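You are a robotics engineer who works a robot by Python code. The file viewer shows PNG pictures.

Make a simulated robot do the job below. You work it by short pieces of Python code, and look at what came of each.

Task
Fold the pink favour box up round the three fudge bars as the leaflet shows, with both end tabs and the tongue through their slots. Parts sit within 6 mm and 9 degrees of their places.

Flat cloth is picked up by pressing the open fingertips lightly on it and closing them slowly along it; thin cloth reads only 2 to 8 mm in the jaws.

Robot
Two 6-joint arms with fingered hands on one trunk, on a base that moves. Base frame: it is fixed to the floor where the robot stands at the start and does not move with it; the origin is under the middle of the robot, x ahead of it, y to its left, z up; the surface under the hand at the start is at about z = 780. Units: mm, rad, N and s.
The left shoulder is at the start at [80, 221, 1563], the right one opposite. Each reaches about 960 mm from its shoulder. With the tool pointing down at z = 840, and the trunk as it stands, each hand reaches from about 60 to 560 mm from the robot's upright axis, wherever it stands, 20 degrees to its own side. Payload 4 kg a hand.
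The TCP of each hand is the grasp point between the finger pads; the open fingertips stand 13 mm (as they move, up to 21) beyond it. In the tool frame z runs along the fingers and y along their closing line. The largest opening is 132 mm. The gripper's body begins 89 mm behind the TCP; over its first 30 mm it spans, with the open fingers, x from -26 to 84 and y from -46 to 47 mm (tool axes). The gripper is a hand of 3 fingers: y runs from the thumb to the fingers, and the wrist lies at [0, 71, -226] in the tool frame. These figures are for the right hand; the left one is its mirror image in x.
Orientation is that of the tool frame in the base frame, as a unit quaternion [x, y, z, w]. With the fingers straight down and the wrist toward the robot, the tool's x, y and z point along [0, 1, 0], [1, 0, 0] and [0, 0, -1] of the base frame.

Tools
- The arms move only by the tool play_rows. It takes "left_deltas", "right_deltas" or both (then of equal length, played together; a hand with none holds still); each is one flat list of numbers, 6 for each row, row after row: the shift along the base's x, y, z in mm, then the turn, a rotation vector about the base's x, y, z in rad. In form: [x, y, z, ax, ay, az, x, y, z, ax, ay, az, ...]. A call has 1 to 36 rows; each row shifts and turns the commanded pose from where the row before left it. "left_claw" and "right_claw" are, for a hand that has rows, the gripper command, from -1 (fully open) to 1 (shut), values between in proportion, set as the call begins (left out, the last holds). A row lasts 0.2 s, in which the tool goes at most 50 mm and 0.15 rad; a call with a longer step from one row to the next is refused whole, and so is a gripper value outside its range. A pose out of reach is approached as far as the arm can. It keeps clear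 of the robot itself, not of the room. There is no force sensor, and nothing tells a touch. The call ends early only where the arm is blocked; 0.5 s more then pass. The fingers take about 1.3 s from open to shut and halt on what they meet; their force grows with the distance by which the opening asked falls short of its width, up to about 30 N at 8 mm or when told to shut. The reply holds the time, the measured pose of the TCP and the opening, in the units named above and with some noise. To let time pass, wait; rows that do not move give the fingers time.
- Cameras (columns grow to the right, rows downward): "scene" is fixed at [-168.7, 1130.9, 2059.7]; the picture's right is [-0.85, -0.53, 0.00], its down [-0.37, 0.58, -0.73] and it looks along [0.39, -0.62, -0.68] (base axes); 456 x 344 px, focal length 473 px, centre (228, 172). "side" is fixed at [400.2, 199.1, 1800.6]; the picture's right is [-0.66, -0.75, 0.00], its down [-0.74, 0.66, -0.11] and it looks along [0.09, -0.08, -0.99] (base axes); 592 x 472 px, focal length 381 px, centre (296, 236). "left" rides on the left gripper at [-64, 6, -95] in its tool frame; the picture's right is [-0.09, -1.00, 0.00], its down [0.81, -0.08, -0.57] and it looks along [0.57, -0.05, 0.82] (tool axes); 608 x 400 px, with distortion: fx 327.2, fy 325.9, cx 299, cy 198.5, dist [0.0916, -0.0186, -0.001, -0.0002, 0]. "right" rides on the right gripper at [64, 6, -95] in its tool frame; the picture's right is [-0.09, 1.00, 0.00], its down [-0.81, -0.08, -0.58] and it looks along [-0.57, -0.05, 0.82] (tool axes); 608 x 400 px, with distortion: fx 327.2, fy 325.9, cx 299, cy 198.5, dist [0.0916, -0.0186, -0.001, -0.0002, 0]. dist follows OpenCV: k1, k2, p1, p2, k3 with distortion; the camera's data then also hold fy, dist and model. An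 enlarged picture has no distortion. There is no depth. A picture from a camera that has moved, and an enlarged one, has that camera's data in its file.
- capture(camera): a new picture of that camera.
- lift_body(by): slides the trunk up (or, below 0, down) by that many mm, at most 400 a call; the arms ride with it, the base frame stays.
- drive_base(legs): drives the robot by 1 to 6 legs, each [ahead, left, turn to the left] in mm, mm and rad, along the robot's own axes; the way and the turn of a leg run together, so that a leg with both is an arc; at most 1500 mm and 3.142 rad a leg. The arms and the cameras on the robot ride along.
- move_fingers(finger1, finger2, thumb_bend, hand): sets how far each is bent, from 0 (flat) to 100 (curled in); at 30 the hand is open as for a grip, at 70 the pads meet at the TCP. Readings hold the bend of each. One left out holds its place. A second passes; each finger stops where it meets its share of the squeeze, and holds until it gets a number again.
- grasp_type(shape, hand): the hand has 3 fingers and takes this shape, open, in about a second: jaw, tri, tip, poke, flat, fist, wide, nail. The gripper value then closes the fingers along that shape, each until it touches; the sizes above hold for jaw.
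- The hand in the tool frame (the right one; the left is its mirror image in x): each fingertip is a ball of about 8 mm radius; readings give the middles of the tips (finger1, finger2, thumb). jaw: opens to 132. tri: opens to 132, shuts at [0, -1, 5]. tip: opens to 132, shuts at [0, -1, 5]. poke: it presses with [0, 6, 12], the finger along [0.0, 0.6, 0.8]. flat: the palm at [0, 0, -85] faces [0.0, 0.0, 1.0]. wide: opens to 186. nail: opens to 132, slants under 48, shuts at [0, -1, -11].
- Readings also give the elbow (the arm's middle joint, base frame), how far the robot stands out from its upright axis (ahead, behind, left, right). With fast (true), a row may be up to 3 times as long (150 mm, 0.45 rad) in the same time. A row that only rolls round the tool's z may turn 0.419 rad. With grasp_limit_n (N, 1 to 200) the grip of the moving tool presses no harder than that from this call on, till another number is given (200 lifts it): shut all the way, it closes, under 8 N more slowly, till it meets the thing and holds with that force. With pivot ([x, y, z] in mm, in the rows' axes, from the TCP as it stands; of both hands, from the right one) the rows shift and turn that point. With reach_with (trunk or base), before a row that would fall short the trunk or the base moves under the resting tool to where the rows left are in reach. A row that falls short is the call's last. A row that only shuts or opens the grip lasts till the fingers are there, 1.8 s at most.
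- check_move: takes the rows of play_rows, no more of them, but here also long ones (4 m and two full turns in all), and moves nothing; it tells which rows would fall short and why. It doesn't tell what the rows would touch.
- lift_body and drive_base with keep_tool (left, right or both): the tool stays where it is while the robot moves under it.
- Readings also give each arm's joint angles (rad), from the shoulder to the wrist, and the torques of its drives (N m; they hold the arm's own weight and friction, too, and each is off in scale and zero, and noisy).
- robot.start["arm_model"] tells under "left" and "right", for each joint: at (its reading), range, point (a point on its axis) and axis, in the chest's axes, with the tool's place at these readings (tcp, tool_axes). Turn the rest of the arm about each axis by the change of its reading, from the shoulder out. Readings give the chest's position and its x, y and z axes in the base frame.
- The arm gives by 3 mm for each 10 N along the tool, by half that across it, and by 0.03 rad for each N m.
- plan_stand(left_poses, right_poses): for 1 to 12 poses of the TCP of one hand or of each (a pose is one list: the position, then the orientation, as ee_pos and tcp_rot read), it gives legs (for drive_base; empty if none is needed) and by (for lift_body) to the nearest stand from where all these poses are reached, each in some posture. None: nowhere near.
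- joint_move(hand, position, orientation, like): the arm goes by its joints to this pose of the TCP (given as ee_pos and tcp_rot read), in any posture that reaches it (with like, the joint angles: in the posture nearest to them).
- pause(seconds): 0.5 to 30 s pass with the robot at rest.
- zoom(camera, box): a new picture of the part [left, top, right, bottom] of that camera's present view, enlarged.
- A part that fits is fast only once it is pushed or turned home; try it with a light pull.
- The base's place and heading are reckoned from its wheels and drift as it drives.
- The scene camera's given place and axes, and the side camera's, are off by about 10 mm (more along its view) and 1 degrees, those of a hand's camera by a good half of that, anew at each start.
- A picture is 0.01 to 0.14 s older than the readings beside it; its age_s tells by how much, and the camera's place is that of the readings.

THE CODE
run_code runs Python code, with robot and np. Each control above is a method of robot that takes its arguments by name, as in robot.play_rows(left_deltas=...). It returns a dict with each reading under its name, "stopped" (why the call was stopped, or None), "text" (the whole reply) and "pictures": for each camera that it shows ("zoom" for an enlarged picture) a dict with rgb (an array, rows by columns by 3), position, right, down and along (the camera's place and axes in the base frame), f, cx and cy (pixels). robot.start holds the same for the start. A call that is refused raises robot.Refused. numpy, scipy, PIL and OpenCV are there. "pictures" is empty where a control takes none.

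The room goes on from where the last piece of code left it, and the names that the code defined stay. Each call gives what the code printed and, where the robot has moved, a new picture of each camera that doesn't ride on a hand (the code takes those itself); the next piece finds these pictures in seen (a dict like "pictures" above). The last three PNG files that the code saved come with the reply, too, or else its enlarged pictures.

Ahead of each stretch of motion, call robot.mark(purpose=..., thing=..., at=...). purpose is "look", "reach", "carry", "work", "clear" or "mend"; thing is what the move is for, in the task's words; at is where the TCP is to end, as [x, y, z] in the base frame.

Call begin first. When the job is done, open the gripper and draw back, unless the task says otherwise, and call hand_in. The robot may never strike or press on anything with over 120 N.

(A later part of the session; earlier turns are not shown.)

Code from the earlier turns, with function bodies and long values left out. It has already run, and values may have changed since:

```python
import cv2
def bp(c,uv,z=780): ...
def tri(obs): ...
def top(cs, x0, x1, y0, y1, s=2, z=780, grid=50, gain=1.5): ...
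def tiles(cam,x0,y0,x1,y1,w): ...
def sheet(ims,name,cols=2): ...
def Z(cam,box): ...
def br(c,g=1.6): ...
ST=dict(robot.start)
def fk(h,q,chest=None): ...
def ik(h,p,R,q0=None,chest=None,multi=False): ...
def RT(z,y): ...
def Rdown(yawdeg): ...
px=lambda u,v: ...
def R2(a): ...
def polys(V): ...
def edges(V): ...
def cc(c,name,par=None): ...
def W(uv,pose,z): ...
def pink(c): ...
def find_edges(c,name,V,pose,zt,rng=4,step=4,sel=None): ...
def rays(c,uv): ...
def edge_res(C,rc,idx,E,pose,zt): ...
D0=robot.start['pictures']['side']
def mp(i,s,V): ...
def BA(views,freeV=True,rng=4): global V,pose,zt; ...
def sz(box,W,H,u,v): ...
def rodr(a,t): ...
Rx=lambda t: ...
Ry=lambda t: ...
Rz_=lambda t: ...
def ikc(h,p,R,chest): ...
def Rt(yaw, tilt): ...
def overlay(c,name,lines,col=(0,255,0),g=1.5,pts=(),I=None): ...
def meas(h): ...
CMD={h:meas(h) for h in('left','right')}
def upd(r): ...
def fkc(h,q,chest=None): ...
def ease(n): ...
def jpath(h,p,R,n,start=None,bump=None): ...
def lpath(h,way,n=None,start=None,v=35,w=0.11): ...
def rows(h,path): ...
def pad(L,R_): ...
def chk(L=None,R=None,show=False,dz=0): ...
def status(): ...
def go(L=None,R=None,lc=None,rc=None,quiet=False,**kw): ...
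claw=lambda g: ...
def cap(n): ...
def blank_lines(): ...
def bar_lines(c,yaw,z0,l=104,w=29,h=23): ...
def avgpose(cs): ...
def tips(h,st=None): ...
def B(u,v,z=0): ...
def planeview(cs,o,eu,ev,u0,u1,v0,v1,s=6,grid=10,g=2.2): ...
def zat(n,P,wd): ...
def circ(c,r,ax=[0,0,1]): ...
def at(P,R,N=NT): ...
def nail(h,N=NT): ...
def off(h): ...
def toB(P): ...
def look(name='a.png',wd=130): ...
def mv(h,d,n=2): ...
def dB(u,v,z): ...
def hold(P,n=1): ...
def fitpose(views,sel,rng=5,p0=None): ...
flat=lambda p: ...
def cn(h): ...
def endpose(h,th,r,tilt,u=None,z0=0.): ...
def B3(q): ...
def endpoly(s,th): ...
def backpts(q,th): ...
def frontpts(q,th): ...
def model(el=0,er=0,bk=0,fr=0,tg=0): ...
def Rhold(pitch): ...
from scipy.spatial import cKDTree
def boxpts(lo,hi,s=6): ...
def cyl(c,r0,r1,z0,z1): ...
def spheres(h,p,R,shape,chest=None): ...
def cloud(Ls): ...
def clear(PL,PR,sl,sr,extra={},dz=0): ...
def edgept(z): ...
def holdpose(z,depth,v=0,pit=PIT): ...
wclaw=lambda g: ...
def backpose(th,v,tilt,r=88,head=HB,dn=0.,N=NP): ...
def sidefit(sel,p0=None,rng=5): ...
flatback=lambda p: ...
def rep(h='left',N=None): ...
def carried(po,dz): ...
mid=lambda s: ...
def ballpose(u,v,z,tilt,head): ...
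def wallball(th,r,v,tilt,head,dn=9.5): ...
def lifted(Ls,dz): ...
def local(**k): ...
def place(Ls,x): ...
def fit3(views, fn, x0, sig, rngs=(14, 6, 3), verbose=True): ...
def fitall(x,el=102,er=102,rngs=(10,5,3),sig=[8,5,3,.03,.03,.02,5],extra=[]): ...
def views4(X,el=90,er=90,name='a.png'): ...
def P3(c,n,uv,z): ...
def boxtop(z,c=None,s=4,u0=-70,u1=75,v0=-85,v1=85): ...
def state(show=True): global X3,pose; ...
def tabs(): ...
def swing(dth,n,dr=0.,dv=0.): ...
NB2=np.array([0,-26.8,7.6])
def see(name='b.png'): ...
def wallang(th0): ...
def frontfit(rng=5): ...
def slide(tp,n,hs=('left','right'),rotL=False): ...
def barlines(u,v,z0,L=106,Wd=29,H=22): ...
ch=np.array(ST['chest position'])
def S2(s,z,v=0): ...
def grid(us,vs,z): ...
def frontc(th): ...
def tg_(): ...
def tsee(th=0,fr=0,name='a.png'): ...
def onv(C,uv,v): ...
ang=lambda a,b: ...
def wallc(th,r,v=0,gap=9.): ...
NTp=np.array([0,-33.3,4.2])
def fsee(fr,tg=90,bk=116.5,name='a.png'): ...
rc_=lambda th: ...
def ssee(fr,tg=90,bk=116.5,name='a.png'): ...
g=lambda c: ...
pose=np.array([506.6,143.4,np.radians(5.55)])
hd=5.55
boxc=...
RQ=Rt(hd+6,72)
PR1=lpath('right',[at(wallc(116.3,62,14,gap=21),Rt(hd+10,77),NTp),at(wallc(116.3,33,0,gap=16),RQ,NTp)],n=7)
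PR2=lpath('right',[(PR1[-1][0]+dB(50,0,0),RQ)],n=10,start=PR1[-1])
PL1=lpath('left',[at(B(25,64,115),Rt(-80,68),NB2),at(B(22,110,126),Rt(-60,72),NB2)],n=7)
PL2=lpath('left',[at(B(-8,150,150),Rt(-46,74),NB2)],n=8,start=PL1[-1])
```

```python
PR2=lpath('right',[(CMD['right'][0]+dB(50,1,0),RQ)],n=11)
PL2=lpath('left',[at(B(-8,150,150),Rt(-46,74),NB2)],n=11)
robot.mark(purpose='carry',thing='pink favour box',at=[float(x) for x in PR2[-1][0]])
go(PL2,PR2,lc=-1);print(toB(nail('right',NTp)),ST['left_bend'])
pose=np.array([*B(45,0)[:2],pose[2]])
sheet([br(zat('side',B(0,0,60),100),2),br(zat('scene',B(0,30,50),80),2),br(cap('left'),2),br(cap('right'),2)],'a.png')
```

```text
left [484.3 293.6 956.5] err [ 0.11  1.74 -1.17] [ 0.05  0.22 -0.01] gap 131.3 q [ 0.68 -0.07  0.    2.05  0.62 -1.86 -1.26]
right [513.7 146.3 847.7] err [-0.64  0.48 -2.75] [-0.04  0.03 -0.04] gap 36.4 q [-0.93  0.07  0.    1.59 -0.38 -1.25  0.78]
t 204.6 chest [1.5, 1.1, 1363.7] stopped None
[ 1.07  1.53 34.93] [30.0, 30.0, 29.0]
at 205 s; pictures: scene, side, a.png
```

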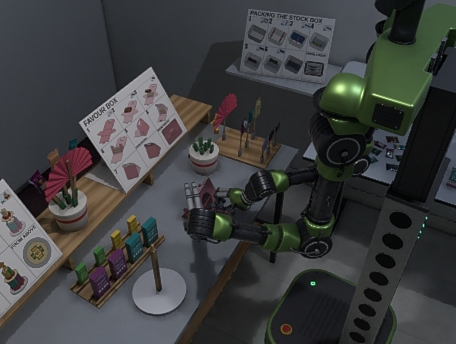

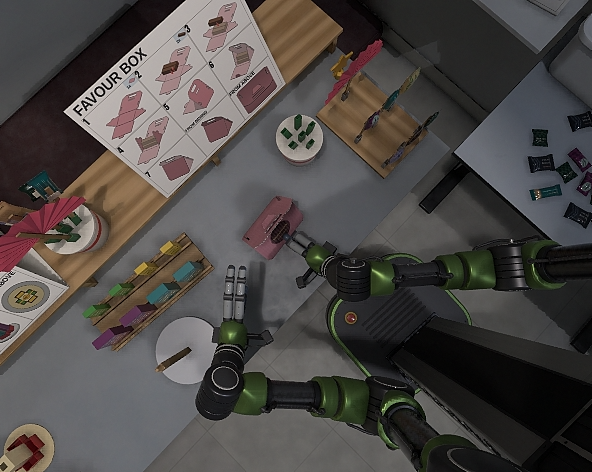

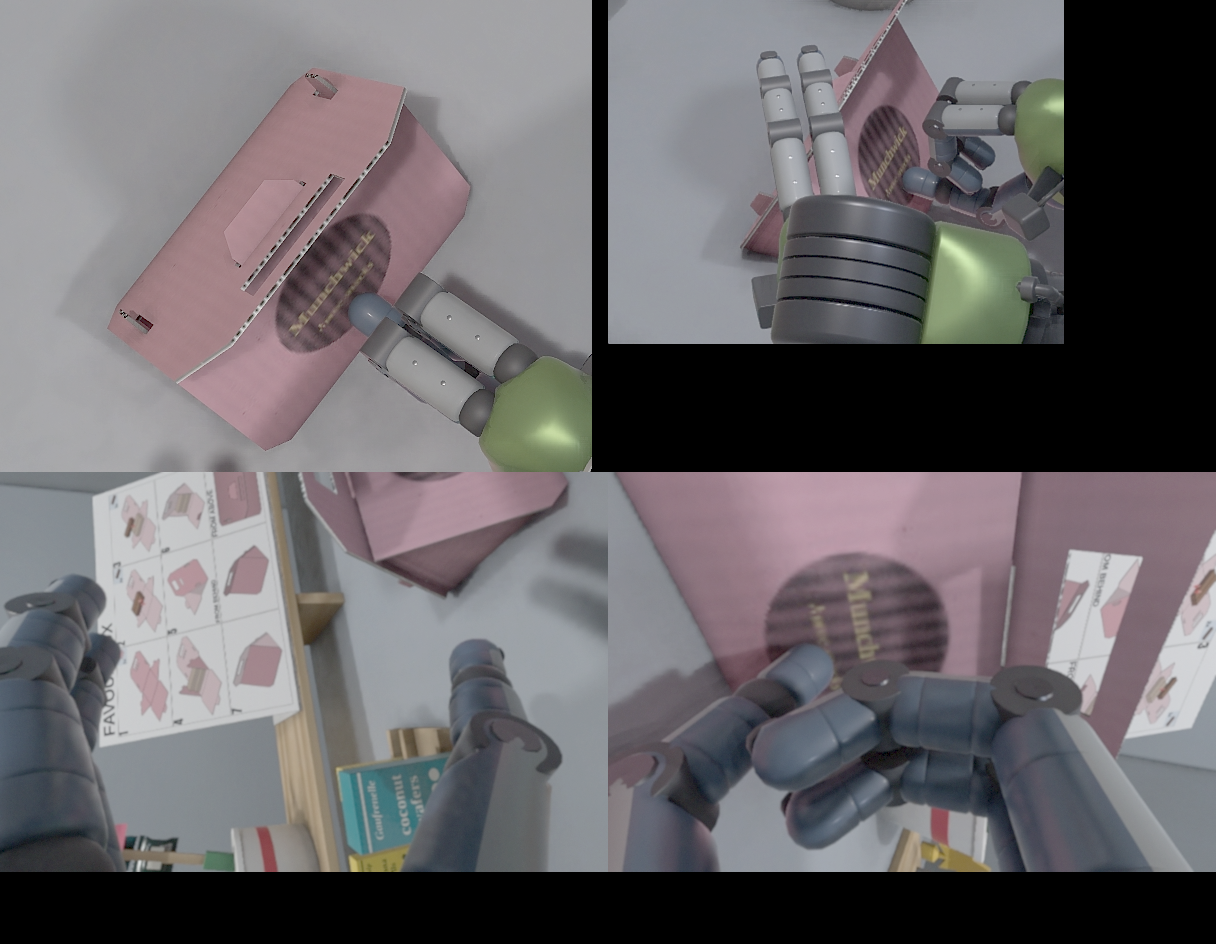

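```python
PRa=lpath('right',[at(B(-65,0,44),RQ,NTp),at(B(-92,-8,72),RQ,NTp)],n=4)
PRb=lpath('right',[at(B(-150,-45,125),Rt(hd+8,72),NTp)],n=8,start=PRa[-1])
boxc2=np.vstack([frontc(116.3),B3(backpts(np.array([[u,v] for u in np.arange(50,211,3) for v in np.arange(-76,77,4)]),116))])
clear(None,PRa,'open','rp',dict(box=boxc2));clear(None,PRb,'open','open',dict(box=boxc2))
robot.mark(purpose='clear',thing='pink favour box',at=[float(x) for x in PRb[-1][0]])
go(R=PRa,quiet=True);go(R=PRb,rc=wclaw(132));print(ST['right_bend'])
sheet([br(zat('side',B(0,0,60),100),2),br(zat('scene',B(0,30,50),80),2),br(cap('left'),2),br(cap('right'),2)],'a.png')
```

```text
{'r-box': (16, 0, 'thumb'), 'r-table': (23, 0, 'thumb')}
  left min [  0.67  -0.06   0.     2.04   0.62  -1.85  -1.25 441.7 ] max [  0.67  -0.06   0.     2.04   0.62  -1.85  -1.25 441.7 ]
  right min [ -1.    -0.02   0.     1.62  -0.4   -1.38   0.78 506.6 ] max [ -0.94   0.06   0.     1.8   -0.38  -1.27   0.8  550.38]
{'r-table': (28, 0, 'thumb')}
  left min [  0.67  -0.06   0.     2.04   0.62  -1.85  -1.25 441.7 ] max [  0.67  -0.06   0.     2.04   0.62  -1.85  -1.25 441.7 ]
  right min [ -1.06  -0.18   0.     1.82  -0.4   -1.54   0.75 419.97] max [ -1.    -0.03   0.     2.11  -0.4   -1.39   0.79 500.36]
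left [484.5 293.5 956.6] err [ 0.31  1.64 -1.07] [0.14 0.24 0.16] gap 131.3 q [ 0.68 -0.07  0.    2.05  0.62 -1.86 -1.26]
right [411.5  88.  935.4] err [-1.06 -1.93 -2.38] [0.07 0.21 0.28] gap 131.7 q [-1.07 -0.19  0.    2.12 -0.4  -1.54  0.76]
t 207.9 chest [1.0, 0.5, 1363.8] stopped None
[30.0, 30.0, 30.0]
at 208 s; pictures: scene, side, a.png
```

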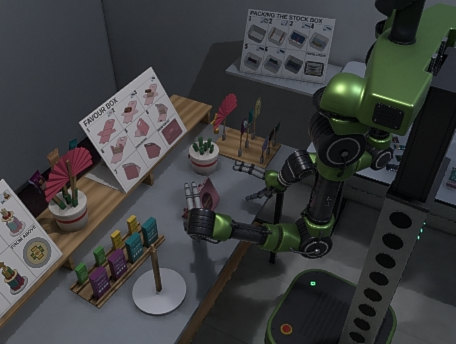

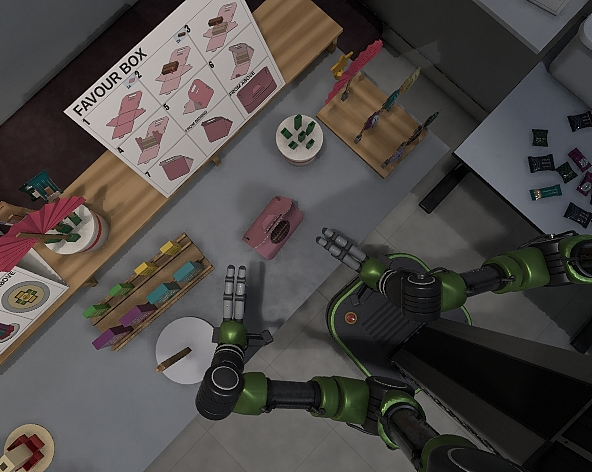

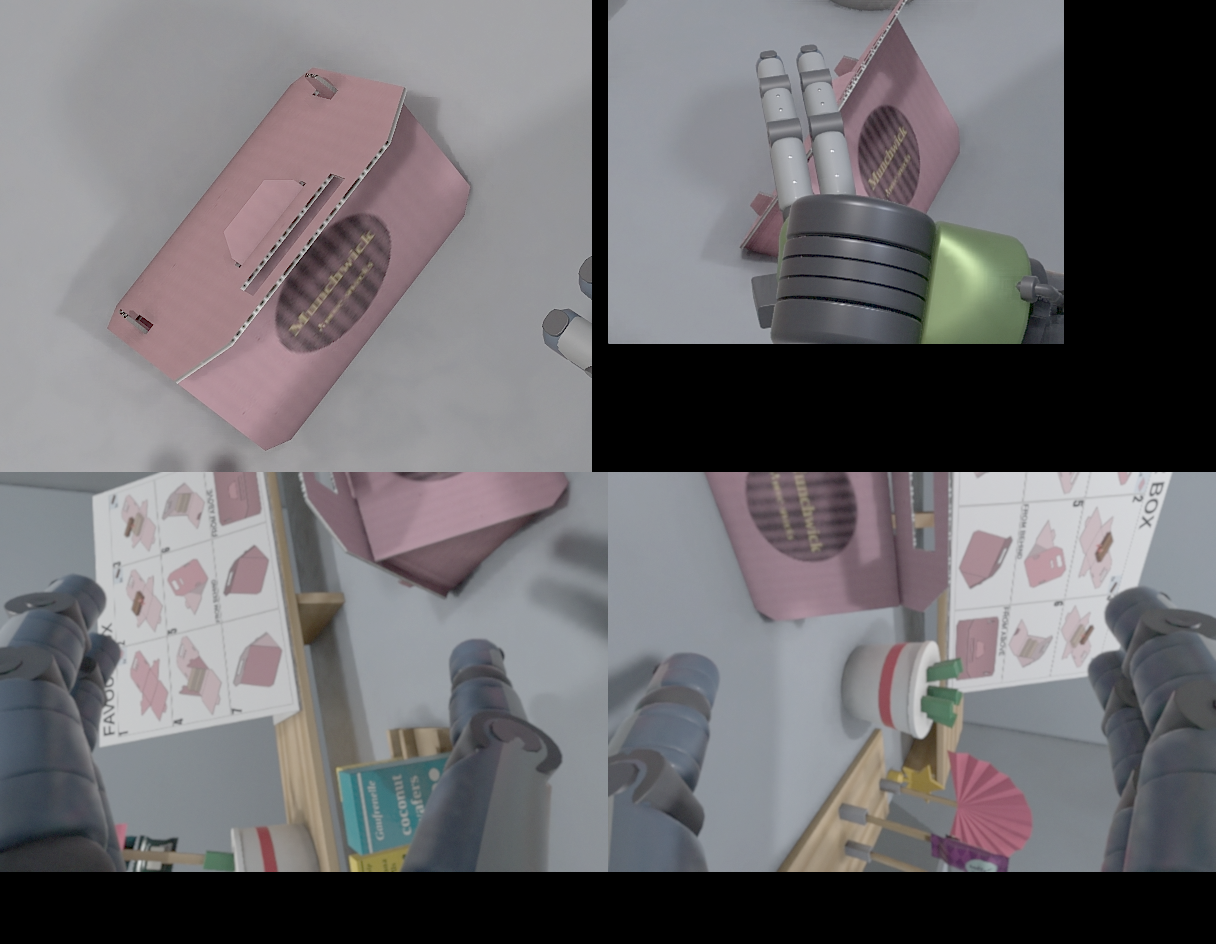

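```python
pose=np.array([552.,148.,np.radians(11)])
vs=[('left',cap('left')),('right',cap('right')),('side',zat('side',B(0,0,60),100)),('scene',zat('scene',B(0,30,30),100))]
fn=lambda x:place(local(el=88,er=88,bk=x[3],fr=x[4],tg=90),[x[0],x[1],0.3,x[2],0,0])
Xf=fit3(vs,lambda x:[fn(x)[2],fn(x)[-2]],[pose[0],pose[1],pose[2],116,116.5],[3,3,.03,4,4],rngs=(8,4,3))
print(Xf[:2],np.degrees(Xf[2]),Xf[3:])
pose=Xf[:3].copy();m=model(el=87,er=87,bk=Xf[3],fr=Xf[4],tg=90)
s=zat('side',B(5,0,70),85);d=cap('side')
dif=np.abs(cv2.GaussianBlur(d['rgb'].astype(np.float32),(0,0),1)-cv2.GaussianBlur(D0['rgb'].astype(np.float32),(0,0),1)).max(2)
sheet([br(s,2),overlay(s,'side',m[2:],g=2),br(D0,1.4),br(d,1.4),np.dstack([np.clip(dif*4,0,255).astype(np.uint8)]*3),br(zat('left',B(10,64,50),190),2.3)],'a.png')
cl=np.vstack([frontc(116.3),B3(backpts(np.array([[u,v] for u in np.arange(50,211,3) for v in np.arange(-76,77,4)]),116))])
for h in('left','right'):
    C,rr,nm,_,_=spheres(h,*meas(h),'open');print(h,(cKDTree(cl).query(C)[0]-rr).min().round())
```

```text
n 252 med 0.17
[551.2  152.23] 11.247913410979303 [115.11 116.38]
left 91.0
right 120.0
at 208 s; pictures: a.png
```

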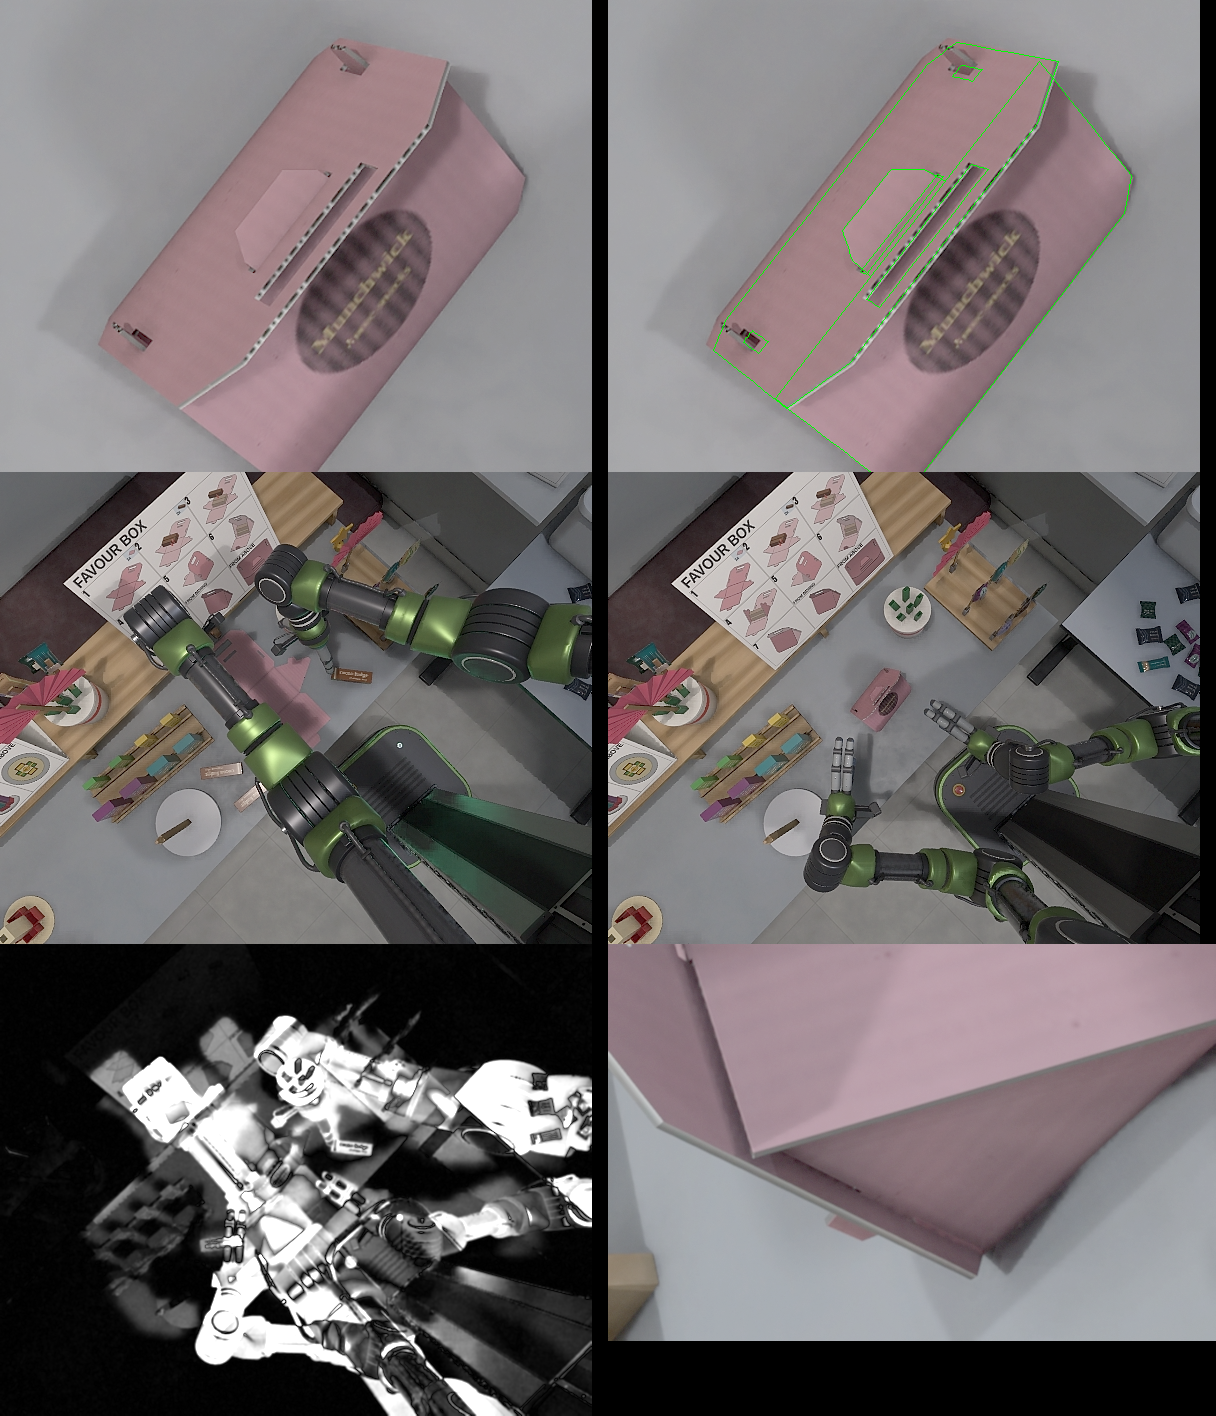

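Request:
hand_in()

```text
Handed in.
```

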